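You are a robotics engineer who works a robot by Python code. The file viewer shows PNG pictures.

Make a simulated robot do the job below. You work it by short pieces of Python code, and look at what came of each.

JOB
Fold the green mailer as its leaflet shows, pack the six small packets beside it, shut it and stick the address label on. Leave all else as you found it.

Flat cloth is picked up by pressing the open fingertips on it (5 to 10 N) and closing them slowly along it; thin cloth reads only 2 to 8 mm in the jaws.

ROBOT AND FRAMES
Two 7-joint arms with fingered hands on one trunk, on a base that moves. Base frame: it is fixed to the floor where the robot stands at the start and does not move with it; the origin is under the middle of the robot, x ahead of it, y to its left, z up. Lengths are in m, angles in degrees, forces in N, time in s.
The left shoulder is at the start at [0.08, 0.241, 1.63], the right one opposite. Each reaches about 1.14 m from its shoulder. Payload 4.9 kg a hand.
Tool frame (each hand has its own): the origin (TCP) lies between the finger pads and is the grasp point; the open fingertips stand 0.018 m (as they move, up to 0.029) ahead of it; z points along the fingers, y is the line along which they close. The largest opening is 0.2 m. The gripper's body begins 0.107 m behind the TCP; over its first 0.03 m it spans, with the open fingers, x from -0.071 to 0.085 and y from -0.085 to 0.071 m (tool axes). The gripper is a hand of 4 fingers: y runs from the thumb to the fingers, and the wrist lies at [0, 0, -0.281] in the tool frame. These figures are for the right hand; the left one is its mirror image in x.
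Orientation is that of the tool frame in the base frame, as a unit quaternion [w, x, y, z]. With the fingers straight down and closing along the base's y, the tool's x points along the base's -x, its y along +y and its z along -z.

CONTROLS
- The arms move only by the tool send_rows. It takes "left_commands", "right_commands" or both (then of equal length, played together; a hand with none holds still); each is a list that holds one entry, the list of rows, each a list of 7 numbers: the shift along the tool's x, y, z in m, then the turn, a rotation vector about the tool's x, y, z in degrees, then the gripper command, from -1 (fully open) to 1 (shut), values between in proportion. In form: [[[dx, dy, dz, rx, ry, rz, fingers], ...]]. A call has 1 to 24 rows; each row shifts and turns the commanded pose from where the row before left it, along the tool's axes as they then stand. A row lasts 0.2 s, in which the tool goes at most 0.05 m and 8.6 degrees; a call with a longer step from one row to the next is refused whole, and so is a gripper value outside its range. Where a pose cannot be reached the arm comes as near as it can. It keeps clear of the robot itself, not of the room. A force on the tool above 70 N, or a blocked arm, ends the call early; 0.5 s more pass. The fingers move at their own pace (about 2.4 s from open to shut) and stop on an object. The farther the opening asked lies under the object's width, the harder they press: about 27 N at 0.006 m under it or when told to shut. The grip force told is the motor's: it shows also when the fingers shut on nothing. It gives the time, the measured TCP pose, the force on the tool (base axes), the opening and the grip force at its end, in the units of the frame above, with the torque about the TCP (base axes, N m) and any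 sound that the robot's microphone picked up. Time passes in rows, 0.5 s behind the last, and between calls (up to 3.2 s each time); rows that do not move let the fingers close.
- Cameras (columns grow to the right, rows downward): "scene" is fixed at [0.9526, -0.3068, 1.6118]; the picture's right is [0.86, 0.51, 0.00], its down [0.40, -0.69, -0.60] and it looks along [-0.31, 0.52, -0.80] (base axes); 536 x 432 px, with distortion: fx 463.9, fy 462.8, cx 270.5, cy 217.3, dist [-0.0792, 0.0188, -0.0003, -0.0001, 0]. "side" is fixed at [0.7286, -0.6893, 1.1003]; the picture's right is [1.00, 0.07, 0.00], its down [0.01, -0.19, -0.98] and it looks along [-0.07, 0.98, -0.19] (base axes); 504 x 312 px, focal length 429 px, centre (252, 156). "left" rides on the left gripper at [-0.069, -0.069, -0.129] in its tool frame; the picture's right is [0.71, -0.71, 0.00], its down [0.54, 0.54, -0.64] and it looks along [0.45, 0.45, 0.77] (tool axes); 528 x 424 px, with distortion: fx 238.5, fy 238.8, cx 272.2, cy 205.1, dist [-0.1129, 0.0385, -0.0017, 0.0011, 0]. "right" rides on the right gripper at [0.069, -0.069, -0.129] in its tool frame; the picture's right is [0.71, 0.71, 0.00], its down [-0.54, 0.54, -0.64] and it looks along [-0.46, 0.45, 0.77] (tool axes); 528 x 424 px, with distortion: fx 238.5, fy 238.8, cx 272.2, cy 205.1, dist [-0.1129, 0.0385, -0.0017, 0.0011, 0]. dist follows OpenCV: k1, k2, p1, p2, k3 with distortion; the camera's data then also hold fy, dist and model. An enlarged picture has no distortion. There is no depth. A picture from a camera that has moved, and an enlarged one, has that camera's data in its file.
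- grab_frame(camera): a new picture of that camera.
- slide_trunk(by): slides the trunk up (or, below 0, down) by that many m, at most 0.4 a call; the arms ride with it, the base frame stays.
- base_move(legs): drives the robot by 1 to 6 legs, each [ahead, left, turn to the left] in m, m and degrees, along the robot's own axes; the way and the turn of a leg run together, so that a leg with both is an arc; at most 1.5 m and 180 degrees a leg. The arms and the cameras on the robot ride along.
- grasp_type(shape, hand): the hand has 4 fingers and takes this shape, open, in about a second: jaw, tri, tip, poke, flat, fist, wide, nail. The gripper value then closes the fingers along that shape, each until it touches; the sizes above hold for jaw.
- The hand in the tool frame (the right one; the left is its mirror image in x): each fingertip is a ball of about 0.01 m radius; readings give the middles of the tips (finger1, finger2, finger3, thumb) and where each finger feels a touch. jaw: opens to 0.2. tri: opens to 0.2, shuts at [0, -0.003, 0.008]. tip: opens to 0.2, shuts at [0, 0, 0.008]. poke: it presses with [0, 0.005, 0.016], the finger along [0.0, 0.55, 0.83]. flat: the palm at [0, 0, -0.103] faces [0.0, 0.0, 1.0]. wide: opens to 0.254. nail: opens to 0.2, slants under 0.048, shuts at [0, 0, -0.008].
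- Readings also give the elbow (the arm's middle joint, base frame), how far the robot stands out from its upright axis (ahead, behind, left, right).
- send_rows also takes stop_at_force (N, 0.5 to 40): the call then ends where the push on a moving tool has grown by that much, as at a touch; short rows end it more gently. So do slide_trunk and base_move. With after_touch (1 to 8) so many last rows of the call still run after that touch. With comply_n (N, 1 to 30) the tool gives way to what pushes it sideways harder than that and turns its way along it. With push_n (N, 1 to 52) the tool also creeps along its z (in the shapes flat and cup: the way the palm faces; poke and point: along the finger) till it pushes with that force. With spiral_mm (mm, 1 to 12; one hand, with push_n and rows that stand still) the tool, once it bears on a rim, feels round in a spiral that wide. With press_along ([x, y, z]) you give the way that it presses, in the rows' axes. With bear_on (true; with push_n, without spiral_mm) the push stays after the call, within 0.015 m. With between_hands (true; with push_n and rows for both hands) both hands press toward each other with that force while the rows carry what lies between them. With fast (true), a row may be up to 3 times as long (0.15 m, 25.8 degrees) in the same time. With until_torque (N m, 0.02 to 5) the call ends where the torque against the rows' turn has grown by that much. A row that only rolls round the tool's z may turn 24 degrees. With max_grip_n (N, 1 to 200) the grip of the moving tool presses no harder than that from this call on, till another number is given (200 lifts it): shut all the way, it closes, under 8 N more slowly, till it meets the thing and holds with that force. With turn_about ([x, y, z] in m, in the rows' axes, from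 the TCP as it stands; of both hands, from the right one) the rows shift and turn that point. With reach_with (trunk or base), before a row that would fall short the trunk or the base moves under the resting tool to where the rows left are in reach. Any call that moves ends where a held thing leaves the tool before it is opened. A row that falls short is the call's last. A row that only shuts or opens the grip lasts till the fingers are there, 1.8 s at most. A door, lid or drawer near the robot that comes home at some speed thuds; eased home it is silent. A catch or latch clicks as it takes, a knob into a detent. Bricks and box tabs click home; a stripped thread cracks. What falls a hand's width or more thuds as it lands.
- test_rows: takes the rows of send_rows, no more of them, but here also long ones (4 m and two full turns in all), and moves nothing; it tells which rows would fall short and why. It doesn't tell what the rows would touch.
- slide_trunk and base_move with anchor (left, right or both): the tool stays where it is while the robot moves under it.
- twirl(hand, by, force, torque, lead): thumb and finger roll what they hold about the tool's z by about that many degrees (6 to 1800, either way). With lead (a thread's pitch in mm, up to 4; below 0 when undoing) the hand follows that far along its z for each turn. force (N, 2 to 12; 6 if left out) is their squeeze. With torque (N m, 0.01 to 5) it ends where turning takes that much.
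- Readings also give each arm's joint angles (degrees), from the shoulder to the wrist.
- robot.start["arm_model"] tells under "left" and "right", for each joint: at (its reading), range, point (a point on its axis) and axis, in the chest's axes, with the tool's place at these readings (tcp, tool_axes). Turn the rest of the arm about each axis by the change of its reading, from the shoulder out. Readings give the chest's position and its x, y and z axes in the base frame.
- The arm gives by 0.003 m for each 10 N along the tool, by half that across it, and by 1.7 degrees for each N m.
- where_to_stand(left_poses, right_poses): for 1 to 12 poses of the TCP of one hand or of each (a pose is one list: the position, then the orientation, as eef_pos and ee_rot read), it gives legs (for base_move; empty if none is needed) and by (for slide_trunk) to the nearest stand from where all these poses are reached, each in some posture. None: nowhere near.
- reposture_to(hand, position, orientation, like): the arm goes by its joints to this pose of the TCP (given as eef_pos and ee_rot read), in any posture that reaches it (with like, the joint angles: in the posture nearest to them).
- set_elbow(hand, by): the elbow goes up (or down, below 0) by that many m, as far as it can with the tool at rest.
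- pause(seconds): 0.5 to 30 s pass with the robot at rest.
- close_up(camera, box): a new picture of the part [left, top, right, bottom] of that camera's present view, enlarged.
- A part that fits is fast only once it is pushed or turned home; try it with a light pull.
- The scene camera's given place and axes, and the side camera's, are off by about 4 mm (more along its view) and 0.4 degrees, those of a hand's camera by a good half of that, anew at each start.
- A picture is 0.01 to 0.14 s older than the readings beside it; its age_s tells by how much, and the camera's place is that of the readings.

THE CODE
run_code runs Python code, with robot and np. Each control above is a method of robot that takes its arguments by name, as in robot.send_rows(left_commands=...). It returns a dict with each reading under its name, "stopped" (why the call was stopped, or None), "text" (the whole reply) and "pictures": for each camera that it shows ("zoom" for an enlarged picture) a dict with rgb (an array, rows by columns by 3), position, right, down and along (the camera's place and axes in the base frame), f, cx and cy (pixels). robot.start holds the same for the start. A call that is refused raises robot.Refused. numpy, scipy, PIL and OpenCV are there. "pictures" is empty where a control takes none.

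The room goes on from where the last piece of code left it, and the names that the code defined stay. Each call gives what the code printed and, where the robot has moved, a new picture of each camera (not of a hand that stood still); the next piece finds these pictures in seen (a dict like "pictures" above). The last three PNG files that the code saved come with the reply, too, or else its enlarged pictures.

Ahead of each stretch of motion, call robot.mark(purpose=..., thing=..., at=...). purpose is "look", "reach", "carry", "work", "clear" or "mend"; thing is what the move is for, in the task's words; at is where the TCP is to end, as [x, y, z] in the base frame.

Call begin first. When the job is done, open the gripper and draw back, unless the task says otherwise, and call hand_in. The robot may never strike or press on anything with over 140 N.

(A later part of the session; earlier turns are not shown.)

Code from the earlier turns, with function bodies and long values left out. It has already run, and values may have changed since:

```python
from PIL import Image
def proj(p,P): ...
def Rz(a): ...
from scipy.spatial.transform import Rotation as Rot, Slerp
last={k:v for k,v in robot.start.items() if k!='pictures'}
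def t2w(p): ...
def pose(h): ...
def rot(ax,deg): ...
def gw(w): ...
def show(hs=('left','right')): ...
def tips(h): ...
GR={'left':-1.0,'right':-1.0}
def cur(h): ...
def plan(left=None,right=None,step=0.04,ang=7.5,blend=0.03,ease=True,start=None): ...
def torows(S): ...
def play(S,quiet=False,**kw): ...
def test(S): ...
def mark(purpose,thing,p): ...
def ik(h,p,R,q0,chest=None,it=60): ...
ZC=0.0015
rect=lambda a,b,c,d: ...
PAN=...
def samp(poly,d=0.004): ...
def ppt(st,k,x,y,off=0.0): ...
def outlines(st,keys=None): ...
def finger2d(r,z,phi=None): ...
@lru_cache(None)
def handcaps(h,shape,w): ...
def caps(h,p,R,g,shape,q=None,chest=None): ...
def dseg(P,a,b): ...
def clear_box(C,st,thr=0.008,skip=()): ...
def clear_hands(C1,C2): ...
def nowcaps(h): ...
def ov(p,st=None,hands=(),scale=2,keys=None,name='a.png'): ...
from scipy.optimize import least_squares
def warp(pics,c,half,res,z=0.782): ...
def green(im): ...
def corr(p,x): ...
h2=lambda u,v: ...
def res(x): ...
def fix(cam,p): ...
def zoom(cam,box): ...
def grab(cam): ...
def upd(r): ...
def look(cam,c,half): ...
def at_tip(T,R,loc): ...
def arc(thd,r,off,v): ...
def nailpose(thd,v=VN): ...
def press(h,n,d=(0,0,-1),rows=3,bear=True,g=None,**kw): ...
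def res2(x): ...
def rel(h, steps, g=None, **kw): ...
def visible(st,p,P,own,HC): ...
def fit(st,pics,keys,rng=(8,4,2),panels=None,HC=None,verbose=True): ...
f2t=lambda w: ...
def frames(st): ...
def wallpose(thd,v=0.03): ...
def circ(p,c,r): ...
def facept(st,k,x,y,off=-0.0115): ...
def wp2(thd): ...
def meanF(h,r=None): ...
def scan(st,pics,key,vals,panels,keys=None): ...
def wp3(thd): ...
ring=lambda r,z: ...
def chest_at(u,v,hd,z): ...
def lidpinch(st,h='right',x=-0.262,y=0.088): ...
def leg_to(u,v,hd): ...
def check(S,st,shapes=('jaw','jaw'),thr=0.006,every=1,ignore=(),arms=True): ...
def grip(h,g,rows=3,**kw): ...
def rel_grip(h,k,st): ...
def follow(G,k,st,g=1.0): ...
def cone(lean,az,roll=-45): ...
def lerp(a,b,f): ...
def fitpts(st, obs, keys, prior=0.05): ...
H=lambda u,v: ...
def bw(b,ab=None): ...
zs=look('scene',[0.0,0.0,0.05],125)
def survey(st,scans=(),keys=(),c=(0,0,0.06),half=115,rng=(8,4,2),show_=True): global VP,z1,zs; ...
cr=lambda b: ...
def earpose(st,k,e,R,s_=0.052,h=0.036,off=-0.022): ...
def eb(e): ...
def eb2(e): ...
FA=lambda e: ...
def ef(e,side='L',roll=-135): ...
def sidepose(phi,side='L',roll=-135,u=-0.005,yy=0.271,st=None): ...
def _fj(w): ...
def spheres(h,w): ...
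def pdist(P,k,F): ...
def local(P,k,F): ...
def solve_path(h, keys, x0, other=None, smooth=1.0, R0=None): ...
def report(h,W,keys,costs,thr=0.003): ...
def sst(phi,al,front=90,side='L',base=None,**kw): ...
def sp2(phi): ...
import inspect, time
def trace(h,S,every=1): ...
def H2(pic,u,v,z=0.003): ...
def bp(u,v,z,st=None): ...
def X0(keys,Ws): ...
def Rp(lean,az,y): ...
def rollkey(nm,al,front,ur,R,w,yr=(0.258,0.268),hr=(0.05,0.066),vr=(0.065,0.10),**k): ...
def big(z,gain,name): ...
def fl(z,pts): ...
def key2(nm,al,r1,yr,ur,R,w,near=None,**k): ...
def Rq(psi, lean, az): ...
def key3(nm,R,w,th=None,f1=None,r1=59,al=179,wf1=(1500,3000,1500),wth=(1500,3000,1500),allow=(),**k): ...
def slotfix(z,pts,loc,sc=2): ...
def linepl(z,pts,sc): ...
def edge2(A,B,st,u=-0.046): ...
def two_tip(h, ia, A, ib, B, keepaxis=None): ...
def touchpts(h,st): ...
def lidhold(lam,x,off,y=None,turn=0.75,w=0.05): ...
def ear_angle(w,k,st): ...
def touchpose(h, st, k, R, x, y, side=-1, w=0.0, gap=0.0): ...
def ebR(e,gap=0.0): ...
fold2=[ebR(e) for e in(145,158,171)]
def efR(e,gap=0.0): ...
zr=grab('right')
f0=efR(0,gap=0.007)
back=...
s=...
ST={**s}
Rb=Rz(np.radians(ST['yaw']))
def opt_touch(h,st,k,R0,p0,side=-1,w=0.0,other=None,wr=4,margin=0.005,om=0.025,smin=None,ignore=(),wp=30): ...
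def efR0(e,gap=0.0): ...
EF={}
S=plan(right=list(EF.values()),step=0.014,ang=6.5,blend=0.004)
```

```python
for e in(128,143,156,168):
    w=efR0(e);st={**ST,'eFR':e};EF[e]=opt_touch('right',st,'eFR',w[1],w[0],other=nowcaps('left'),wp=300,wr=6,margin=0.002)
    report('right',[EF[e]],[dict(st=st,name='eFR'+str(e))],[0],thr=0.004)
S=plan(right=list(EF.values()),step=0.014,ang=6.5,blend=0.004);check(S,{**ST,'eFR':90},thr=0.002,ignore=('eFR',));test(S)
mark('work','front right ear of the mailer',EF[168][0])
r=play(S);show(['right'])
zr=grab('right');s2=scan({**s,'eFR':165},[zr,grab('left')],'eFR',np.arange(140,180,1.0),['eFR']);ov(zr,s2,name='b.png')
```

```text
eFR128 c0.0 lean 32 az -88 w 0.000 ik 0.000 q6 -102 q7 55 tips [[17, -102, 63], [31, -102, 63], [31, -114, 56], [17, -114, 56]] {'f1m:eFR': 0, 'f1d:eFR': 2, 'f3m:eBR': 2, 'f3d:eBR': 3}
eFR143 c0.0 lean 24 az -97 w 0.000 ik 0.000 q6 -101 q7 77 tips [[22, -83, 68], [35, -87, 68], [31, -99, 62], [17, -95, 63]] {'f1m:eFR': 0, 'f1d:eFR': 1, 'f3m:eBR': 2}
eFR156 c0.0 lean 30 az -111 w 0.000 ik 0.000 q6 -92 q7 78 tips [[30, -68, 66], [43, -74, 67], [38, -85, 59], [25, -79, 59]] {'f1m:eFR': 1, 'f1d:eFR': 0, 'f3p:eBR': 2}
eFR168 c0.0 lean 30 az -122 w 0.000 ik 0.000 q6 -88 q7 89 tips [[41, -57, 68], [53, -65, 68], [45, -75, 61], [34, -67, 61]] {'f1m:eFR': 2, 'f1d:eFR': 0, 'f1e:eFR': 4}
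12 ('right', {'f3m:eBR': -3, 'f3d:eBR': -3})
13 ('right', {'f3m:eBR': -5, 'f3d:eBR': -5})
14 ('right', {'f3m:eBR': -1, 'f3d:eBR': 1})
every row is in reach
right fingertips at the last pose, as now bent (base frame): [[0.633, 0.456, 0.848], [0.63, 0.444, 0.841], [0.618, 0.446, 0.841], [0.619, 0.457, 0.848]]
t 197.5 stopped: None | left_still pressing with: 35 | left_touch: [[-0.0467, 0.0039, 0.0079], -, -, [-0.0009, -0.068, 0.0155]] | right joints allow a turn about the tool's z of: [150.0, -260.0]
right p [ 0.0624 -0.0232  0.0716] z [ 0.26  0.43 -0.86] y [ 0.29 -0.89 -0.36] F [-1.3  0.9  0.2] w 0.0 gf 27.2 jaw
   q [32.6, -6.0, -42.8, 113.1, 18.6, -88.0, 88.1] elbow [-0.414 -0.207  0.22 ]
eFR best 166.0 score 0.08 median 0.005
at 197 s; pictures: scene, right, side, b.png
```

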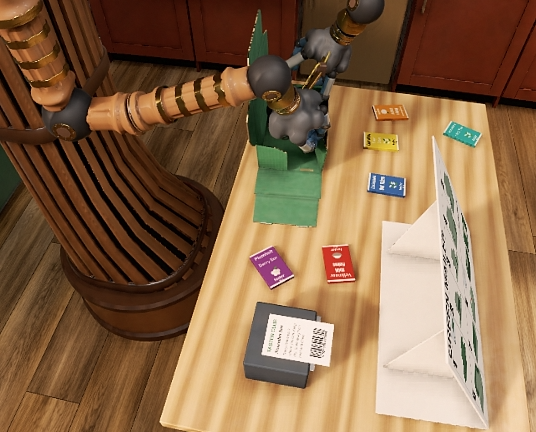

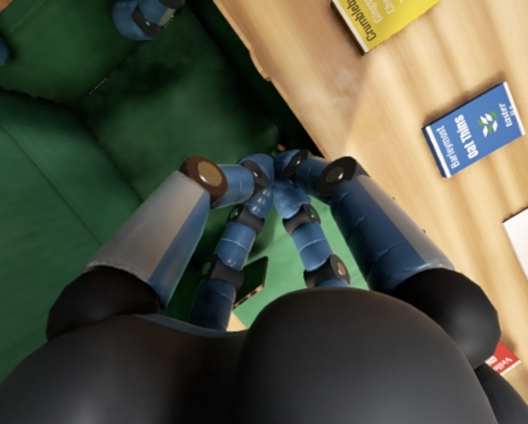

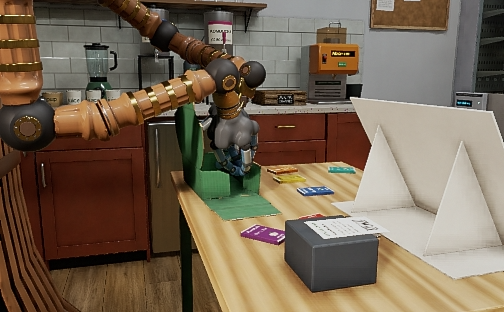

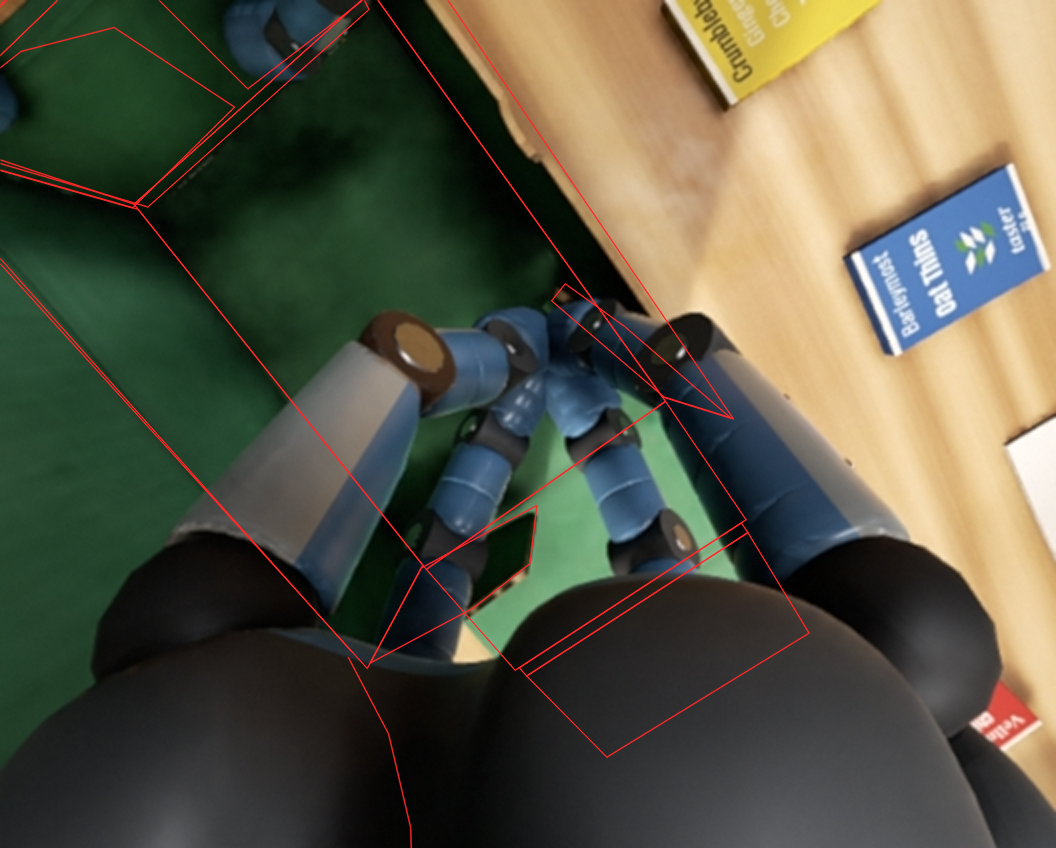

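```python
def frames(st):
    F={}
    for k,(par,hp,d,poly) in PAN.items():
        if par is None:
            R=Rz(np.radians(st['yaw']));t=np.array([st['x'],st['y'],st.get('z',0)*0.001]);Rl=rot([1,0,0],-st.get('tip',0));c=np.array([0,0.118,0])
            F[k]=(R@Rl,t+R@(c-Rl@c));continue
        R,t=F[par];Rj=rot(np.cross([d[0],d[1],0],[0,0,1]),st[k]);h=np.array([hp[0],hp[1],ZC])
        F[k]=(R@Rj,R@(h-Rj@h)+t)
    return F
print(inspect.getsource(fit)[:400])
ST={**ST,'eFR':83,'tip':0.0}
def obst(h,w,q=None):
    # clearance (mm) of hand and arm to dispenser, leaflet and table-top packets
    C=caps(h,*w,'jaw',q);out={}
    for nm,lo,hi in(('disp',(0.015,-0.595,0),(0.168,-0.465,0.078)),('leaf',(0.295,-0.62,0),(0.47,-0.18,0.268)),('leaffoot',(0.25,-0.62,0),(0.47,-0.18,0.12)),('pk',(-0.03,-0.41,0),(0.21,-0.27,0.013))):
        d=min((np.linalg.norm(np.maximum(0,np.maximum(np.array(lo)-P,P-np.array(hi))))-r,n) for n,a,b,r in C for P in np.linspace(a,b,8))
        if d[0]<0.04:out[nm]=(round(d[0]*1000),d[1])
    return out
def sideR(phi,tip,lean,az,y=-0.268,w=0.0,gap=0.0,u=0.005):
    return touchpose('right',{**ST,'sR':phi,'tip':tip},'iR',Rb@cone(lean,az,135),u,y,w=w,gap=gap)
KR=[(0,12,66,-102,-0.27,0,0.008),(8,12,66,-101,-0.268,0,0),(25,9,65,-99,-0.266,0,0),(45,4,66,-96,-0.26,0.008,0),(63,0,69,-94,-0.25,0.025,0),(78,0,72,-92,-0.238,0.045,0)]
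WR=[sideR(*k) for k in KR];q=last['right_joint angles']
for k,w in zip(KR,WR):
    report('right',[w],[dict(st={**ST,'sR':k[0],'tip':k[1]},name=str(k[:2]))],[0],thr=0.005);q,e=ik('right',w[0],w[1],q,None,150);print('    ',w[0],obst('right',w,q))
wait=(WR[0][0]+Rb@[0,-0.04,0.008],WR[0][1],1.0);print(wait[0],obst('right',wait,ik('right',wait[0],wait[1],q,None,150)[0]))
GL=rel_grip('left','base',ST)
def ltip(rho): return follow(GL,'base',{**ST,'tip':rho},GR['left'])
test(plan(left=[ltip(6),ltip(12)],step=0.004,ang=2))
```

```text
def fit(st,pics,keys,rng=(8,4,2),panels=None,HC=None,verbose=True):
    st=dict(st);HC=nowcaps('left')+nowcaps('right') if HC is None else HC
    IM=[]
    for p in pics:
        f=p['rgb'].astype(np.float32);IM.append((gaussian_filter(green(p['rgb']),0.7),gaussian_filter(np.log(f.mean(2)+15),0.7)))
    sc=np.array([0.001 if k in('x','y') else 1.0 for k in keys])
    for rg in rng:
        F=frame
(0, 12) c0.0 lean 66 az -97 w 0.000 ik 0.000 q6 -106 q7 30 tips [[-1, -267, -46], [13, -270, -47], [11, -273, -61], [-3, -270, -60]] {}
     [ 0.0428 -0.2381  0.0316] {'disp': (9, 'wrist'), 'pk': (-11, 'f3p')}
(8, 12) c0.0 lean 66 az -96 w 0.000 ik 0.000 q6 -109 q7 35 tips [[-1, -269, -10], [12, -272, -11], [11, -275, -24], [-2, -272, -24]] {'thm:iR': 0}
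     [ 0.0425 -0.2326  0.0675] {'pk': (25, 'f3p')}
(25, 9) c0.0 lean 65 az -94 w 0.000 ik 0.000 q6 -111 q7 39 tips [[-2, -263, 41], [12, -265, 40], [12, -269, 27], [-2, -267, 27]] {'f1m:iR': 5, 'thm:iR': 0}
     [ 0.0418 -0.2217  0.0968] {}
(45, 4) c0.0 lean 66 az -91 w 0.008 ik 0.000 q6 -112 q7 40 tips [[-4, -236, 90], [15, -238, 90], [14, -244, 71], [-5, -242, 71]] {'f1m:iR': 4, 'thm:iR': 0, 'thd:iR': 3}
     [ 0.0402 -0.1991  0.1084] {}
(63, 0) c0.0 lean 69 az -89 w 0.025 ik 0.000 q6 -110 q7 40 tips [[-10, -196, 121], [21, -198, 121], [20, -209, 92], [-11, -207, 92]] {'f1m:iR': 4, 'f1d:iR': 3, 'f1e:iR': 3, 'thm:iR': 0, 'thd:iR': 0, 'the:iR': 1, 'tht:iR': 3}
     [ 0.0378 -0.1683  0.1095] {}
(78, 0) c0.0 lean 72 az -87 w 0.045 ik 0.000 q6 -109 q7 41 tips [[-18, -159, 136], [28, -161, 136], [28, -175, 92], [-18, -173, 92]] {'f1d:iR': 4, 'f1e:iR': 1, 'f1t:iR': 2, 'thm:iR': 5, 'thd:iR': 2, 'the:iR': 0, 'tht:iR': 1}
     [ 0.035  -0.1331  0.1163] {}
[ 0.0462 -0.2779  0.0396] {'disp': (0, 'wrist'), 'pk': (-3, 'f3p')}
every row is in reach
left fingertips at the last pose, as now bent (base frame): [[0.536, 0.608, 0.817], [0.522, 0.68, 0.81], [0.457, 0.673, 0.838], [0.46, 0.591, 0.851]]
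at 197 s; pictures: scene, side
```

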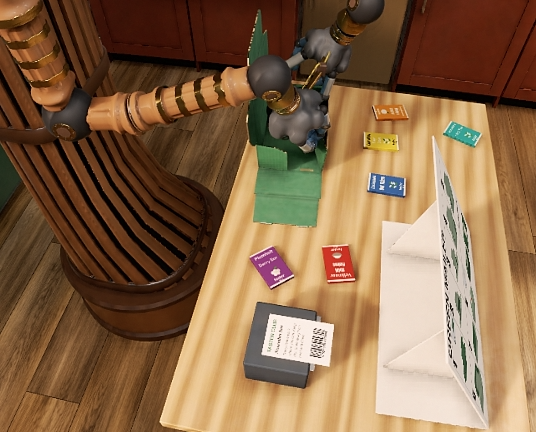

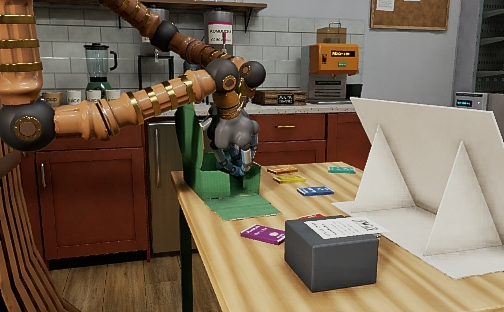

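```python
KR=[(0,15,64,-108,-0.275,0,0.004),(10,14,64,-105,-0.272,0,0),(26,10,64,-101,-0.267,0,0),(45,4,66,-96,-0.26,0.008,0),(63,0,69,-94,-0.25,0.025,0),(78,0,72,-92,-0.238,0.045,0)]
WR=[sideR(*k) for k in KR];q=last['right_joint angles']
for k,w in zip(KR[:3],WR):
    report('right',[w],[dict(st={**ST,'sR':k[0],'tip':k[1]},name=str(k[:2]))],[0],thr=0.005);q,e=ik('right',w[0],w[1],q,None,150);print('    ',w[0],obst('right',w,q))
wait=(WR[0][0]+Rb@[0,-0.03,0.02],WR[0][1],1.0);print(wait[0],obst('right',wait,ik('right',wait[0],wait[1],q,None,150)[0]))
up=np.array([0,0,0.004])
ret=[(EF[156][0]+up,EF[156][1],1.0),(EF[143][0]+1.5*up+Rb@[0.004,0,0],EF[143][1],1.0),(EF[128][0]+2*up+Rb@[0.004,0,0],EF[128][1],1.0),(EF[110][0]+2*up,EF[110][1],1.0),(bp(30,-150,72),Rb@cone(45,-94,135),1.0),(bp(18,-235,85),Rb@cone(56,-103,135),1.0),wait]
S=plan(right=ret,step=0.028,ang=7,blend=0.006);check(S,{**ST,'eFR':83},thr=0.003,ignore=('eFR',));test(S)
print([ear_angle(w,'eFR',ST) for w in S['right']])
```

```text
(0, 15) c0.0 lean 64 az -103 w 0.000 ik 0.000 q6 -105 q7 37 tips [[-1, -272, -40], [13, -276, -41], [11, -278, -54], [-3, -274, -53]] {'thm:iR': 4}
     [ 0.0422 -0.2389  0.0598] {'pk': (20, 'f3p')}
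(10, 14) c0.0 lean 64 az -100 w 0.000 ik 0.000 q6 -109 q7 40 tips [[-1, -273, -1], [13, -277, -2], [11, -279, -16], [-3, -276, -15]] {'thm:iR': 0}
     [ 0.0419 -0.2318  0.0904] {}
(26, 10) c0.0 lean 64 az -96 w 0.000 ik 0.000 q6 -111 q7 41 tips [[-1, -263, 44], [13, -266, 43], [11, -270, 30], [-3, -267, 30]] {'thm:iR': 0}
     [ 0.0414 -0.2198  0.1064] {}
[ 0.0448 -0.2688  0.0798] {'disp': (34, 'palm'), 'pk': (40, 'f3m')}
5 ('right', {'f3m:eBR': 2, 'f3d:eBR': 2})
every row is in reach
right fingertips at the last pose, as now bent (base frame): [[0.693, 0.221, 0.863], [0.694, 0.215, 0.85], [0.681, 0.213, 0.85], [0.68, 0.218, 0.863]]
[np.float64(168.0), np.float64(163.0), np.float64(154.0), np.float64(147.0), np.float64(140.0), np.float64(135.0), np.float64(128.0), np.float64(115.0), np.float64(90.0), np.float64(66.0), None, None, None, None, None, None]
at 197 s; pictures: scene, side
```

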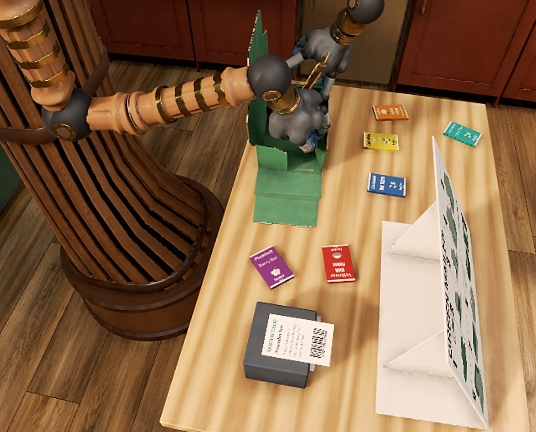

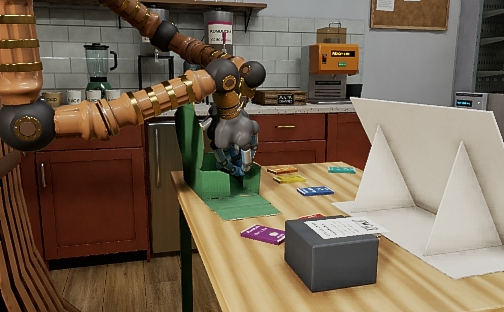

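```python
mark('reach','right side wall of the mailer',wait[0])
r=play(S);s=survey({**s,'eFR':83,'tip':0.0},scans=[('eFR',np.arange(65,105,1.0),['eFR'])],keys=('x','y','yaw','front','back','lid','eBR','eFR'),rng=(6,3,2))
ST={**s};Rb=Rz(np.radians(ST['yaw']));GL=rel_grip('left','base',ST)
```

```text
t 201.0 stopped: None | left_still pressing with: 35 | left_touch: [-, -, -, [0.0001, -0.0678, 0.0157]] | right joints allow a turn about the tool's z of: [130.0, -210.0]
eFR best 87.0 score 0.118 median 0.091
{'x': 14.9, 'y': 40.5, 'yaw': 4.7, 'front': 85.6, 'back': 87.0, 'lid': -0.5, 'eBR': 85.2, 'eFR': 89.8} n 986 med 0.58
at 201 s; pictures: scene, right, side, a.png
```

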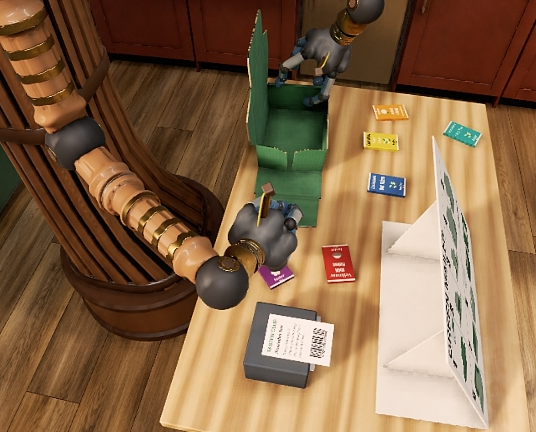

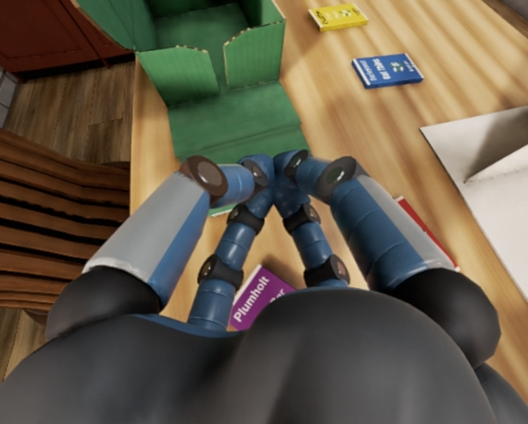

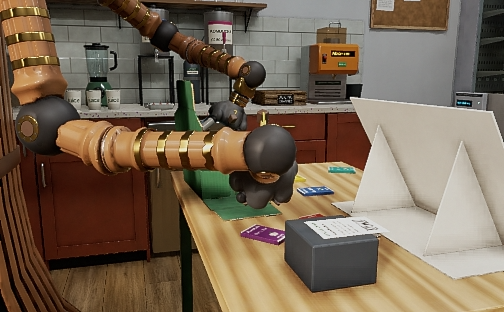

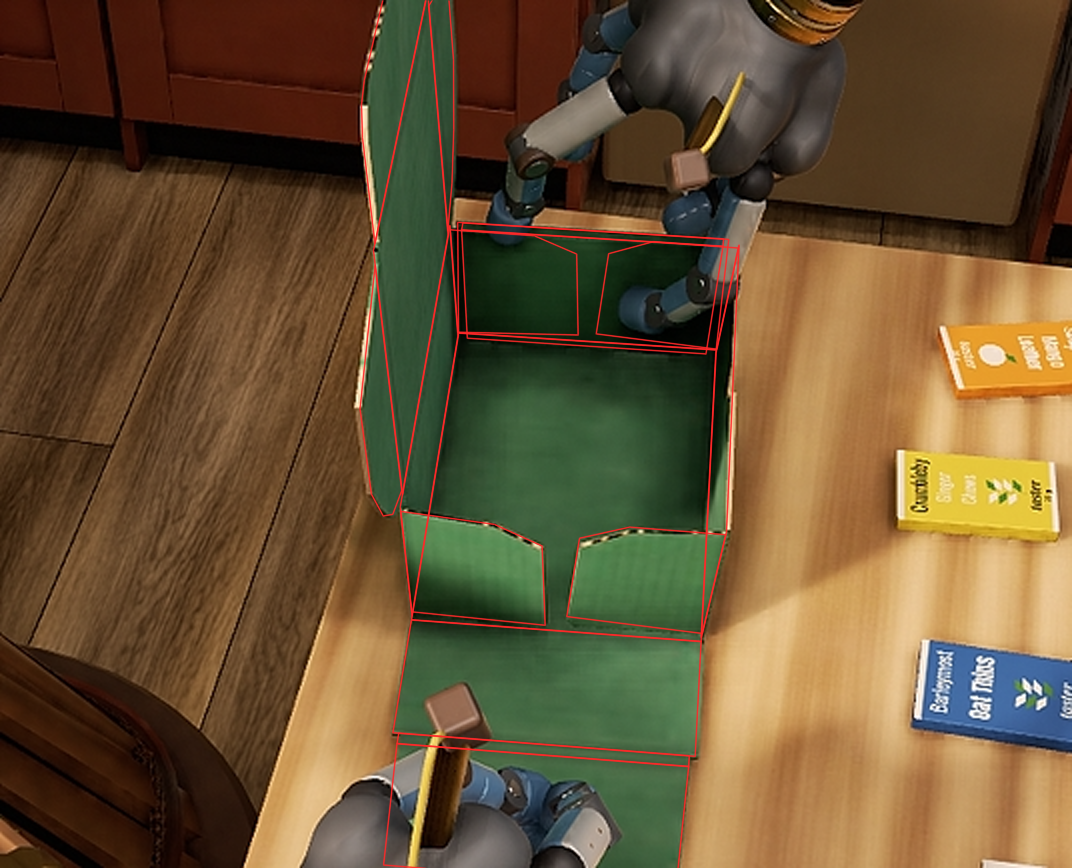

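```python
LW=[ltip(r_) for r_ in(3,6,9,12,14)]
S=plan(left=LW,step=0.004,ang=2,blend=0)
mark('work','tip the mailer by its left wall',LW[-1][0])
r=play(S);show();touchpts('left',{**ST,'tip':14})
s=survey({**s,'tip':14.0},scans=[('tip',np.arange(4,22,0.5),['sR','iR','eFR','eBR','front','lid'])],keys=('x','y','yaw','tip','sR','front','back','lid'),rng=(6,3,2),c=(0,-0.04,0.08),half=125)
```

```text
t 203.3 stopped: None | left_touch: [[-0.0469, 0.0036, 0.0092], -, -, [0.0007, -0.0673, 0.0159]] | left joints allow a turn about the tool's z of: [250.0, -90.0]
left p [0.0123 0.205  0.0653] z [-0.45 -0.09 -0.89] y [ 0.75  0.51 -0.43] F [ 0.5  4.3 30. ] w 0.1022 gf 3.7 jaw
   q [51.0, 60.3, -108.0, 92.9, 82.0, -89.5, 79.3] elbow [-0.142  0.512  0.438]
right p [ 0.0444 -0.27    0.0801] z [ 0.21  0.87 -0.44] y [ 0.62 -0.47 -0.63] F [ 0.   0.1 -0.2] w 0.0 gf 26.8 jaw
   q [51.3, 3.6, -17.9, 89.4, 64.4, -109.1, 38.4] elbow [-0.365 -0.286  0.225]
  f1 touch [ 29.1 111.6  47.9] from centre [ 0.1  9.  -1. ]
  th touch [-49.7 114.3  81.4] from centre [-4.8  1.8 -7.5]
tip best 16.0 score 0.123 median 0.065
{'x': 15.1, 'y': 41.1, 'yaw': 4.8, 'tip': 16.0, 'sR': -0.1, 'front': 85.8, 'back': 87.5, 'lid': -2.2} n 933 med 0.54
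at 203 s; pictures: scene, left, side, a.png
```

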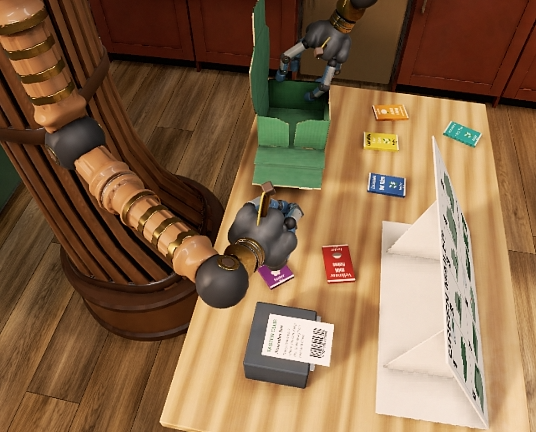

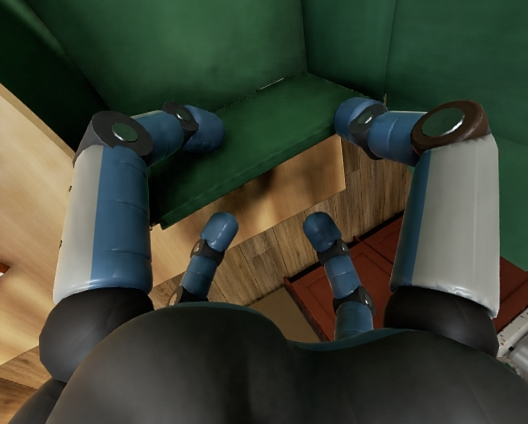

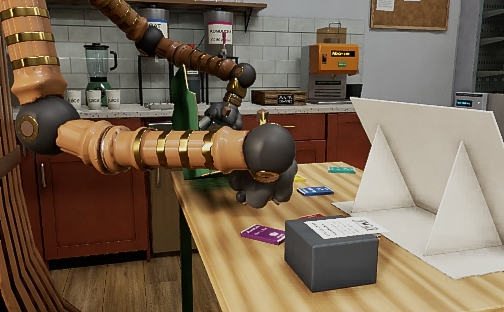

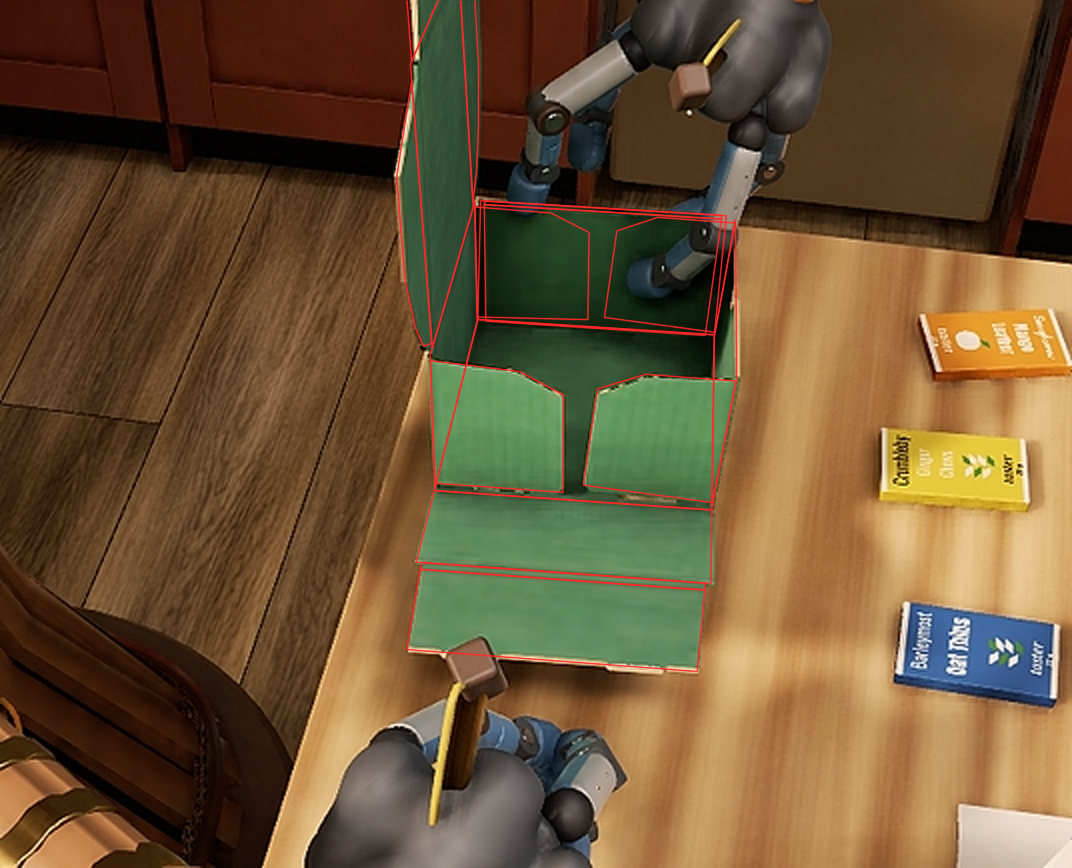

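```python
ST={**s,'tip':0.0,'sR':0.0};Rb=Rz(np.radians(ST['yaw']))
pl,Rl=pose('left');th=local(tips('left')[3],'base',frames(s));print(th)
def lback(rho):
    f=1-rho/16;a=ppt({**ST,'tip':14.4},'base',th[0],th[1],th[2]-ZC);b=ppt({**ST,'tip':rho*14.4/16},'base',th[0],th[1]+0.002*f,th[2]-ZC)
    return pl+(b-a),Rl,GR['left']
KS=np.array([(0,16,64,-108,-0.274,0),(11,14,64,-105,-0.272,0),(26,10,64,-101,-0.267,0),(45,4.5,66,-96,-0.26,0.008),(63,0,69,-94,-0.25,0.025),(78,0,72,-92,-0.238,0.045)])
w0=sideR(0,16,64,-108,-0.274,0,0.004)
S0=plan(right=[(w0[0]+Rb@[0,-0.012,0.001],w0[1],1.0),w0],step=0.012,blend=0.004);check(S0,s,thr=0.002)
ts=np.interp(np.arange(15),[0,1,13,14],[0,0.2,4.8,5]);kk=[[np.interp(t,np.arange(6),KS[:,j]) for j in range(6)] for t in ts]
S={'right':[w0]+[sideR(*k) for k in kk[1:]],'left':[lback(k[1]) for k in kk]}
print(np.array([w[0] for w in S['right']]).round(3).tolist());print(robot.test_rows(**torows(S))['text'][:60])
mark('reach','right side wall of the mailer',w0[0]);play(S0,quiet=True)
S['right'][0]=cur('right')
mark('work','right side wall of the mailer',S['right'][-1][0]);r=play(S);show();touchpts('left',ST)
s=survey({**ST,'sR':78.0,'eBR':88,'eFR':90},scans=[('sR',np.arange(60,92,1.0),['sR','iR'])],keys=('x','y','yaw','tip','sR','rR','front','back','lid'),rng=(6,3,2),c=(0,-0.02,0.08),half=125)
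print(local(tips('right'),'base',frames(s)))
```

```text
[-0.0449  0.1089  0.0885]
[[0.041, -0.236, 0.066], [0.041, -0.234, 0.076], [0.041, -0.233, 0.085], [0.041, -0.231, 0.093], [0.041, -0.227, 0.098], [0.041, -0.223, 0.103], [0.04, -0.217, 0.107], [0.04, -0.209, 0.11], [0.039, -0.2, 0.111], [0.039, -0.19, 0.112], [0.038, -0.179, 0.111], [0.037, -0.167, 0.11], [0.036, -0.153, 0.114], [0.035, -0.139, 0.116], [0.034, -0.132, 0.116]]
every row is in reach
left fingertips at the last pose, as n
t 206.9 stopped: stopped in row 8 (left hand): the held thing left the tool; the commanded pose is now the measured one | left_touch: [-, -, -, [0.005, -0.0525, 0.013]] | left joints allow a turn about the tool's z of: [250.0, -90.0] | right joints allow a turn about the tool's z of: [130.0, -210.0] | stopped in row 8 (left hand): the held thing left the tool; the commanded pose is now the measured one
left p [0.0119 0.1987 0.0651] z [-0.46 -0.09 -0.88] y [ 0.74  0.5  -0.44] F [ 0.9 -1.1  0.3] w 0.0971 gf 0.1 jaw
   q [50.4, 59.9, -107.4, 92.4, 82.6, -90.3, 79.2] elbow [-0.14   0.511  0.434]
right p [ 0.0401 -0.2186  0.1067] z [ 0.1   0.89 -0.44] y [ 0.67 -0.38 -0.63] F [0.2 0.2 0.3] w 0.0067 gf 0.0 jaw
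   q [47.1, 3.4, -20.1, 93.3, 65.8, -111.5, 41.3] elbow [-0.36  -0.281  0.224]
  th touch [-39.2 138.2  77.7] from centre [-0.8  6.7 -5.3]
sR best 70.0 score 0.051 median 0.043
{'x': 14.5, 'y': 42.8, 'yaw': 3.5, 'tip': -0.5, 'sR': 70.0, 'rR': 1.9, 'front': 83.2, 'back': 91.4, 'lid': -6.7} n 412 med 0.83
[[ 0.0199 -0.2518  0.1135]
 [ 0.019  -0.2604  0.0983]
 [ 0.0009 -0.2569  0.0974]
 [ 0.0025 -0.2485  0.1144]]
at 207 s; pictures: scene, right, left, side, a.png
```

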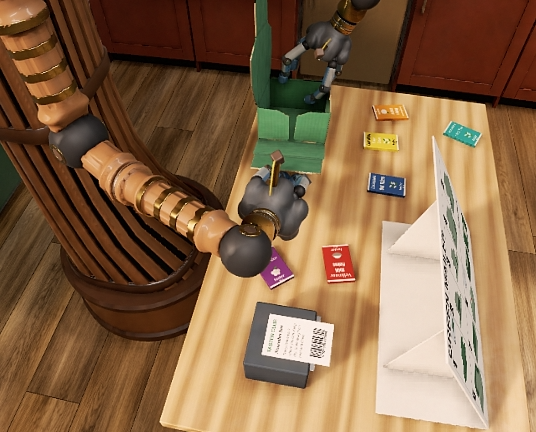

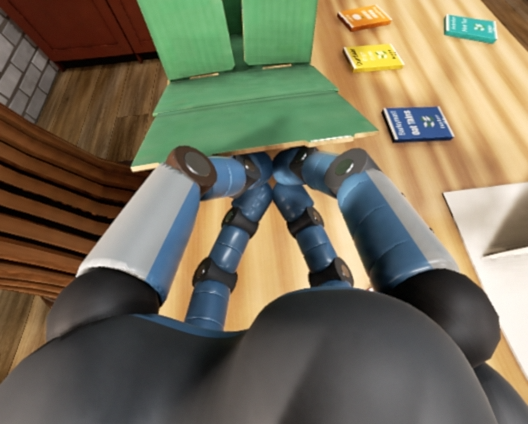

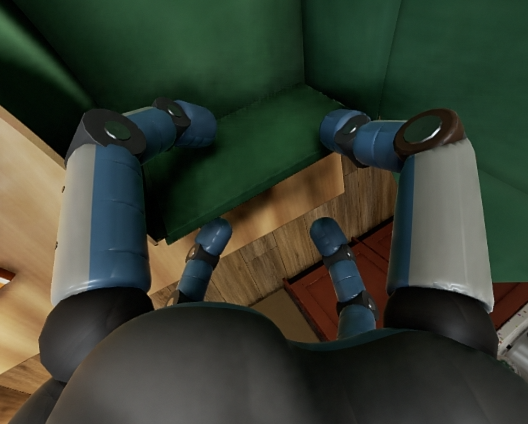

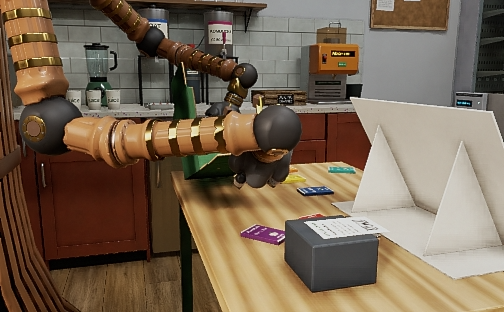

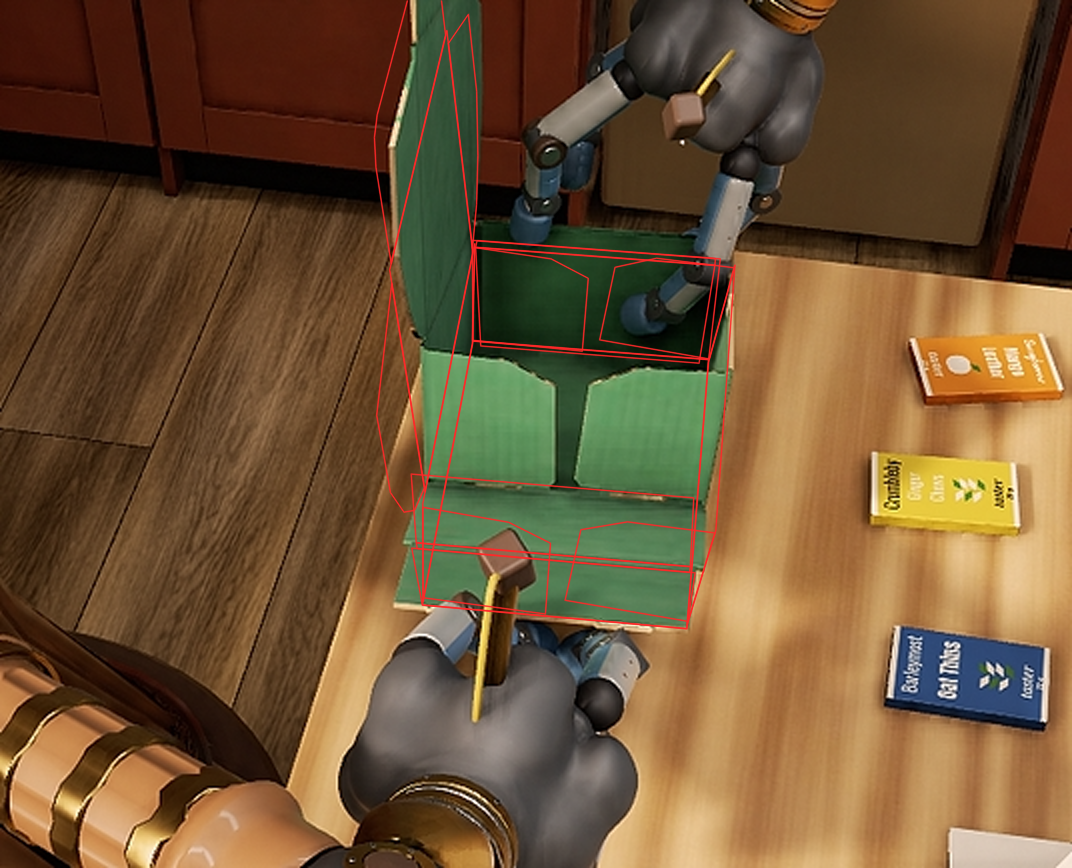

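```python
s={**ST,'tip':19.0,'sR':12.0,'eBR':85,'eFR':89}
ob=[(zs,'eBR',(-0.153,-0.115),(424,348)),(zs,'eBR',(-0.138,-0.187),(554,381)),(zs,'eBR',(-0.08,-0.187),(556,484)),(zs,'eFR',(0.138,-0.187),(590,382)),(zs,'eFR',(0.08,-0.187),(577,485)),(zs,'eFR',(0.153,-0.115),(729,371)),(zs,'iR',(-0.071,-0.281),(394,606)),(zs,'iR',(0.071,-0.281),(689,628)),(zs,'base',(0.077,-0.118),(706,503))]
ks=['x','y','yaw','tip','sR','eBR','eFR'];sc=np.array([0.001,0.001,1,1,1,1,1]);x0=np.array([s[k] for k in ks])/sc
def rs(x):
    st={**s,**dict(zip(ks,x*sc))};return np.r_[np.concatenate([proj(p,t2w(ppt(st,k,*xy)))-np.array(uv)/2 for p,k,xy,uv in ob]),(x-x0)*0.02]
so=least_squares(rs,x0);s={**s,**dict(zip(ks,map(float,so.x*sc)))};print(so.x.round(1),np.abs(so.fun).max())
s=survey(s,keys=('x','y','yaw','tip','sR','rR','front','back','lid','eBR','eFR'),rng=(5,3,2),c=(0,-0.02,0.1),half=125)
print(local(tips('left'),'base',frames(s)));print(local(tips('right'),'iR',frames(s)))
ov(VP[3],s,name='b.png');ov(VP[2],s,name='c.png')
```

```text
[15.8 43.9  4.1 19.9  2.3 85.9 83.1] 1.2993406306516704
{'x': 16.6, 'y': 41.0, 'yaw': 3.6, 'tip': 20.3, 'sR': 0.1, 'rR': 4.1, 'front': 86.1, 'back': 86.5, 'lid': -0.3, 'eBR': 80.3, 'eFR': 84.5} n 1020 med 0.64
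[[ 0.0275  0.0882  0.0406]
 [ 0.048   0.1695  0.0527]
 [-0.024   0.1815  0.0958]
 [-0.0427  0.1013  0.0824]]
[[ 0.0175 -0.2641 -0.0298]
 [ 0.0167 -0.2654 -0.0473]
 [-0.0014 -0.2618 -0.0466]
 [ 0.0002 -0.2614 -0.0276]]
at 207 s; pictures: a.png, b.png, c.png
```

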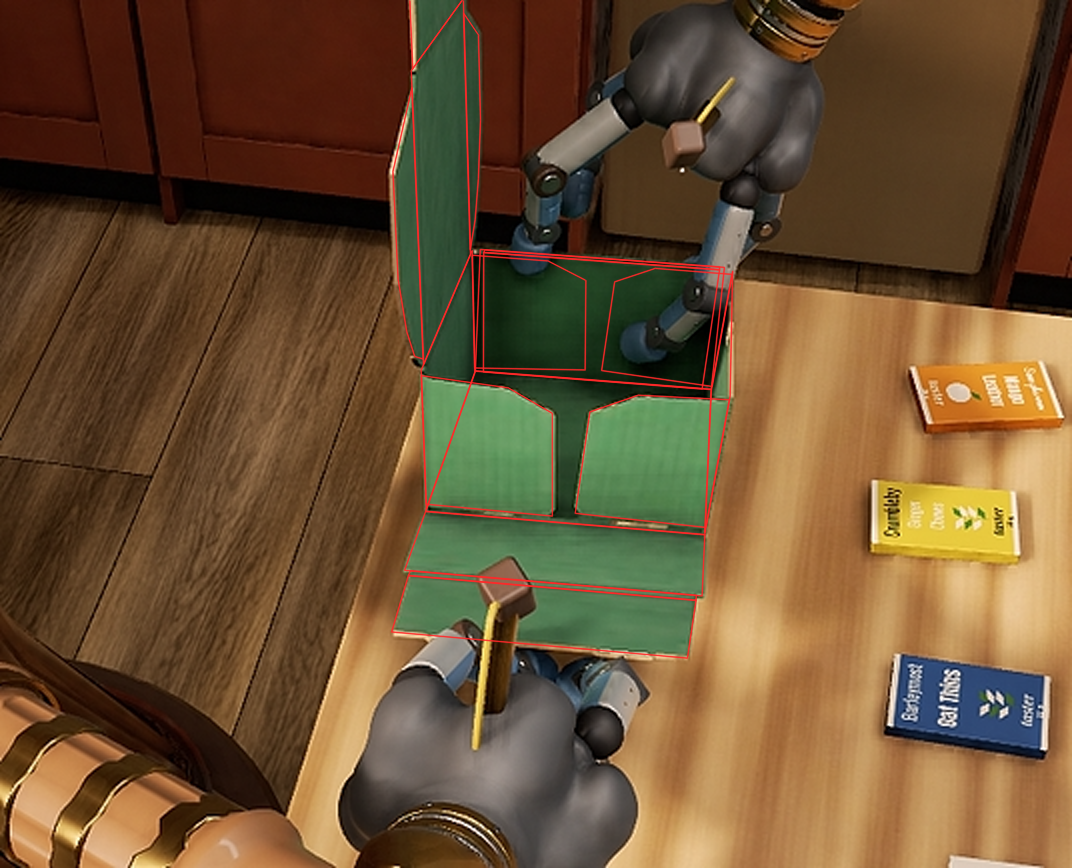

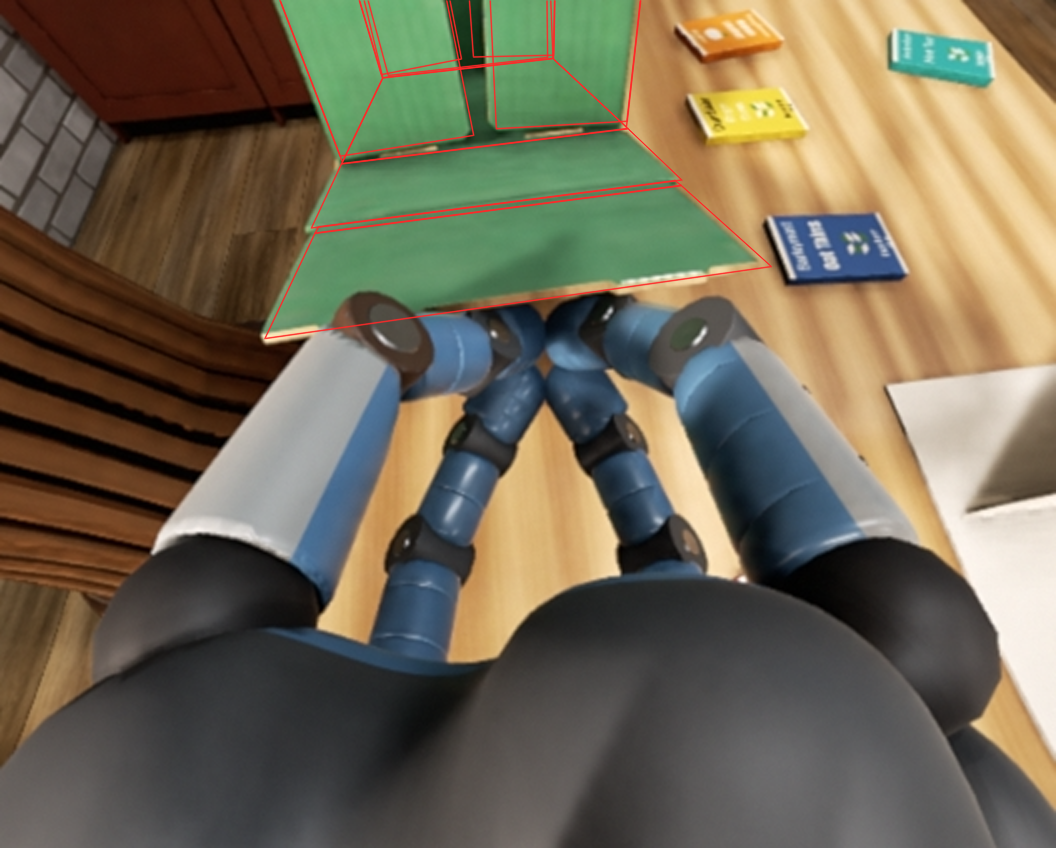

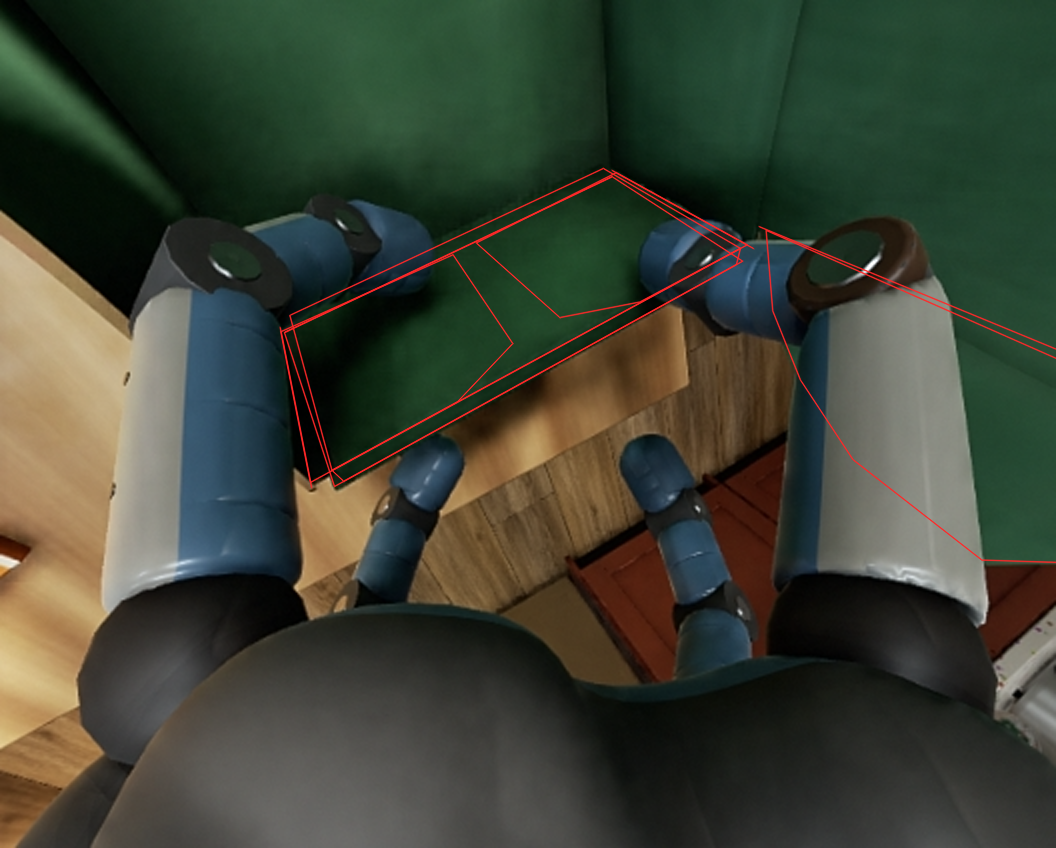

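```python
s={**s,'eBR':85.0,'eFR':87.0,'sR':2.0,'rR':0.0}
ST={**s,'tip':0.0,'sR':0.0};Rb=Rz(np.radians(ST['yaw']));GR['right']=gw(0.0067)
pl,Rl=pose('left');Bt=frames(s)['base'][0]
Rf=Rb@cone(26,90,-135)
def lfloor(rho,h=0.0): return ppt({**ST,'tip':rho},'base',0.008,0.014,0.0015+0.0125+h)-0.008*Rf[:,2],Rf,1.0
def slerpR(A,B,f): return A@Rot.from_rotvec(f*Rot.from_matrix(A.T@B).as_rotvec()).as_matrix()
LA=[(pl+Bt@[0.002,-0.004,0.022],Rl,gw(0.098)),(bp(6,118,125,s),slerpR(Rl,Rf,0.4),gw(0.05)),(bp(8,55,108,s),slerpR(Rl,Rf,0.8),gw(0.01)),(bp(8,20,55,s),Rf,1.0),lfloor(s['tip'],0.005)]
S=plan(left=LA,step=0.02,ang=6,blend=0.01);print(len(S['left']));check(S,s,thr=0.006);test(S)
for rho in(20,10,0): report('left',[lfloor(rho)],[dict(st={**ST,'tip':rho,'sR':60-3*rho},name=str(rho))],[0],thr=0.008)
print(sideR(2,20.3,64,-100,-0.263,0.0067)[0],pose('right')[0])
```

```text
14
0 ('left', {'f1p:front': -1, 'f1m:front': 1, 'thd:eBL': 6, 'tht:eBL': 5, 'thd:rL': 1, 'tht:rL': 0, 'thd:iL': 1, 'tht:iL': 0})
1 ('left', {'f1p:front': 2, 'f1m:front': 4, 'tht:rL': 6, 'tht:iL': 6})
every row is in reach
left fingertips at the last pose, as now bent (base frame): [[0.608, 0.503, 0.854], [0.578, 0.574, 0.817], [0.5, 0.54, 0.816], [0.532, 0.473, 0.851]]
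20 c0.0 lean 26 az 94 w 0.000 ik 0.000 q6 -65 q7 100 tips [[1, 7, 16], [15, 7, 16], [15, 21, 15], [1, 21, 15]] {'f1e:base': 4, 'f1t:base': 3, 'f2d:base': 8, 'f2e:base': 2, 'f2t:base': 2, 'f3d:base': 8, 'f3e:base': 2, 'f3t:base': 2, 'the:base': 4, 'tht:base': 3}
10 c0.0 lean 26 az 94 w 0.000 ik 0.000 q6 -64 q7 100 tips [[1, 7, 17], [15, 7, 17], [15, 21, 14], [1, 21, 14]] {'f1e:base': 6, 'f1t:base': 4, 'f2d:base': 5, 'f2e:base': 0, 'f2t:base': 1, 'f3d:base': 5, 'f3e:base': 0, 'f3t:base': 1, 'the:base': 6, 'tht:base': 4}
0 c0.0 lean 26 az 94 w 0.000 ik 0.000 q6 -63 q7 99 tips [[1, 8, 19], [15, 8, 19], [15, 20, 12], [1, 20, 12]] {'f1e:base': 7, 'f1t:base': 6, 'f2m:base': 6, 'f2d:base': 2, 'f2e:base': -1, 'f2t:base': -1, 'f3m:base': 6, 'f3d:base': 2, 'f3e:base': -1, 'f3t:base': -1, 'the:base': 7, 'tht:base': 6, 'f2p:rL': 4, 'f3p:rL': 4, 'f2p:iL': 4, 'f3p:iL': 4}
[ 0.0369 -0.2196  0.0997] [ 0.0401 -0.2186  0.1067]
at 207 s; pictures: scene, side
```

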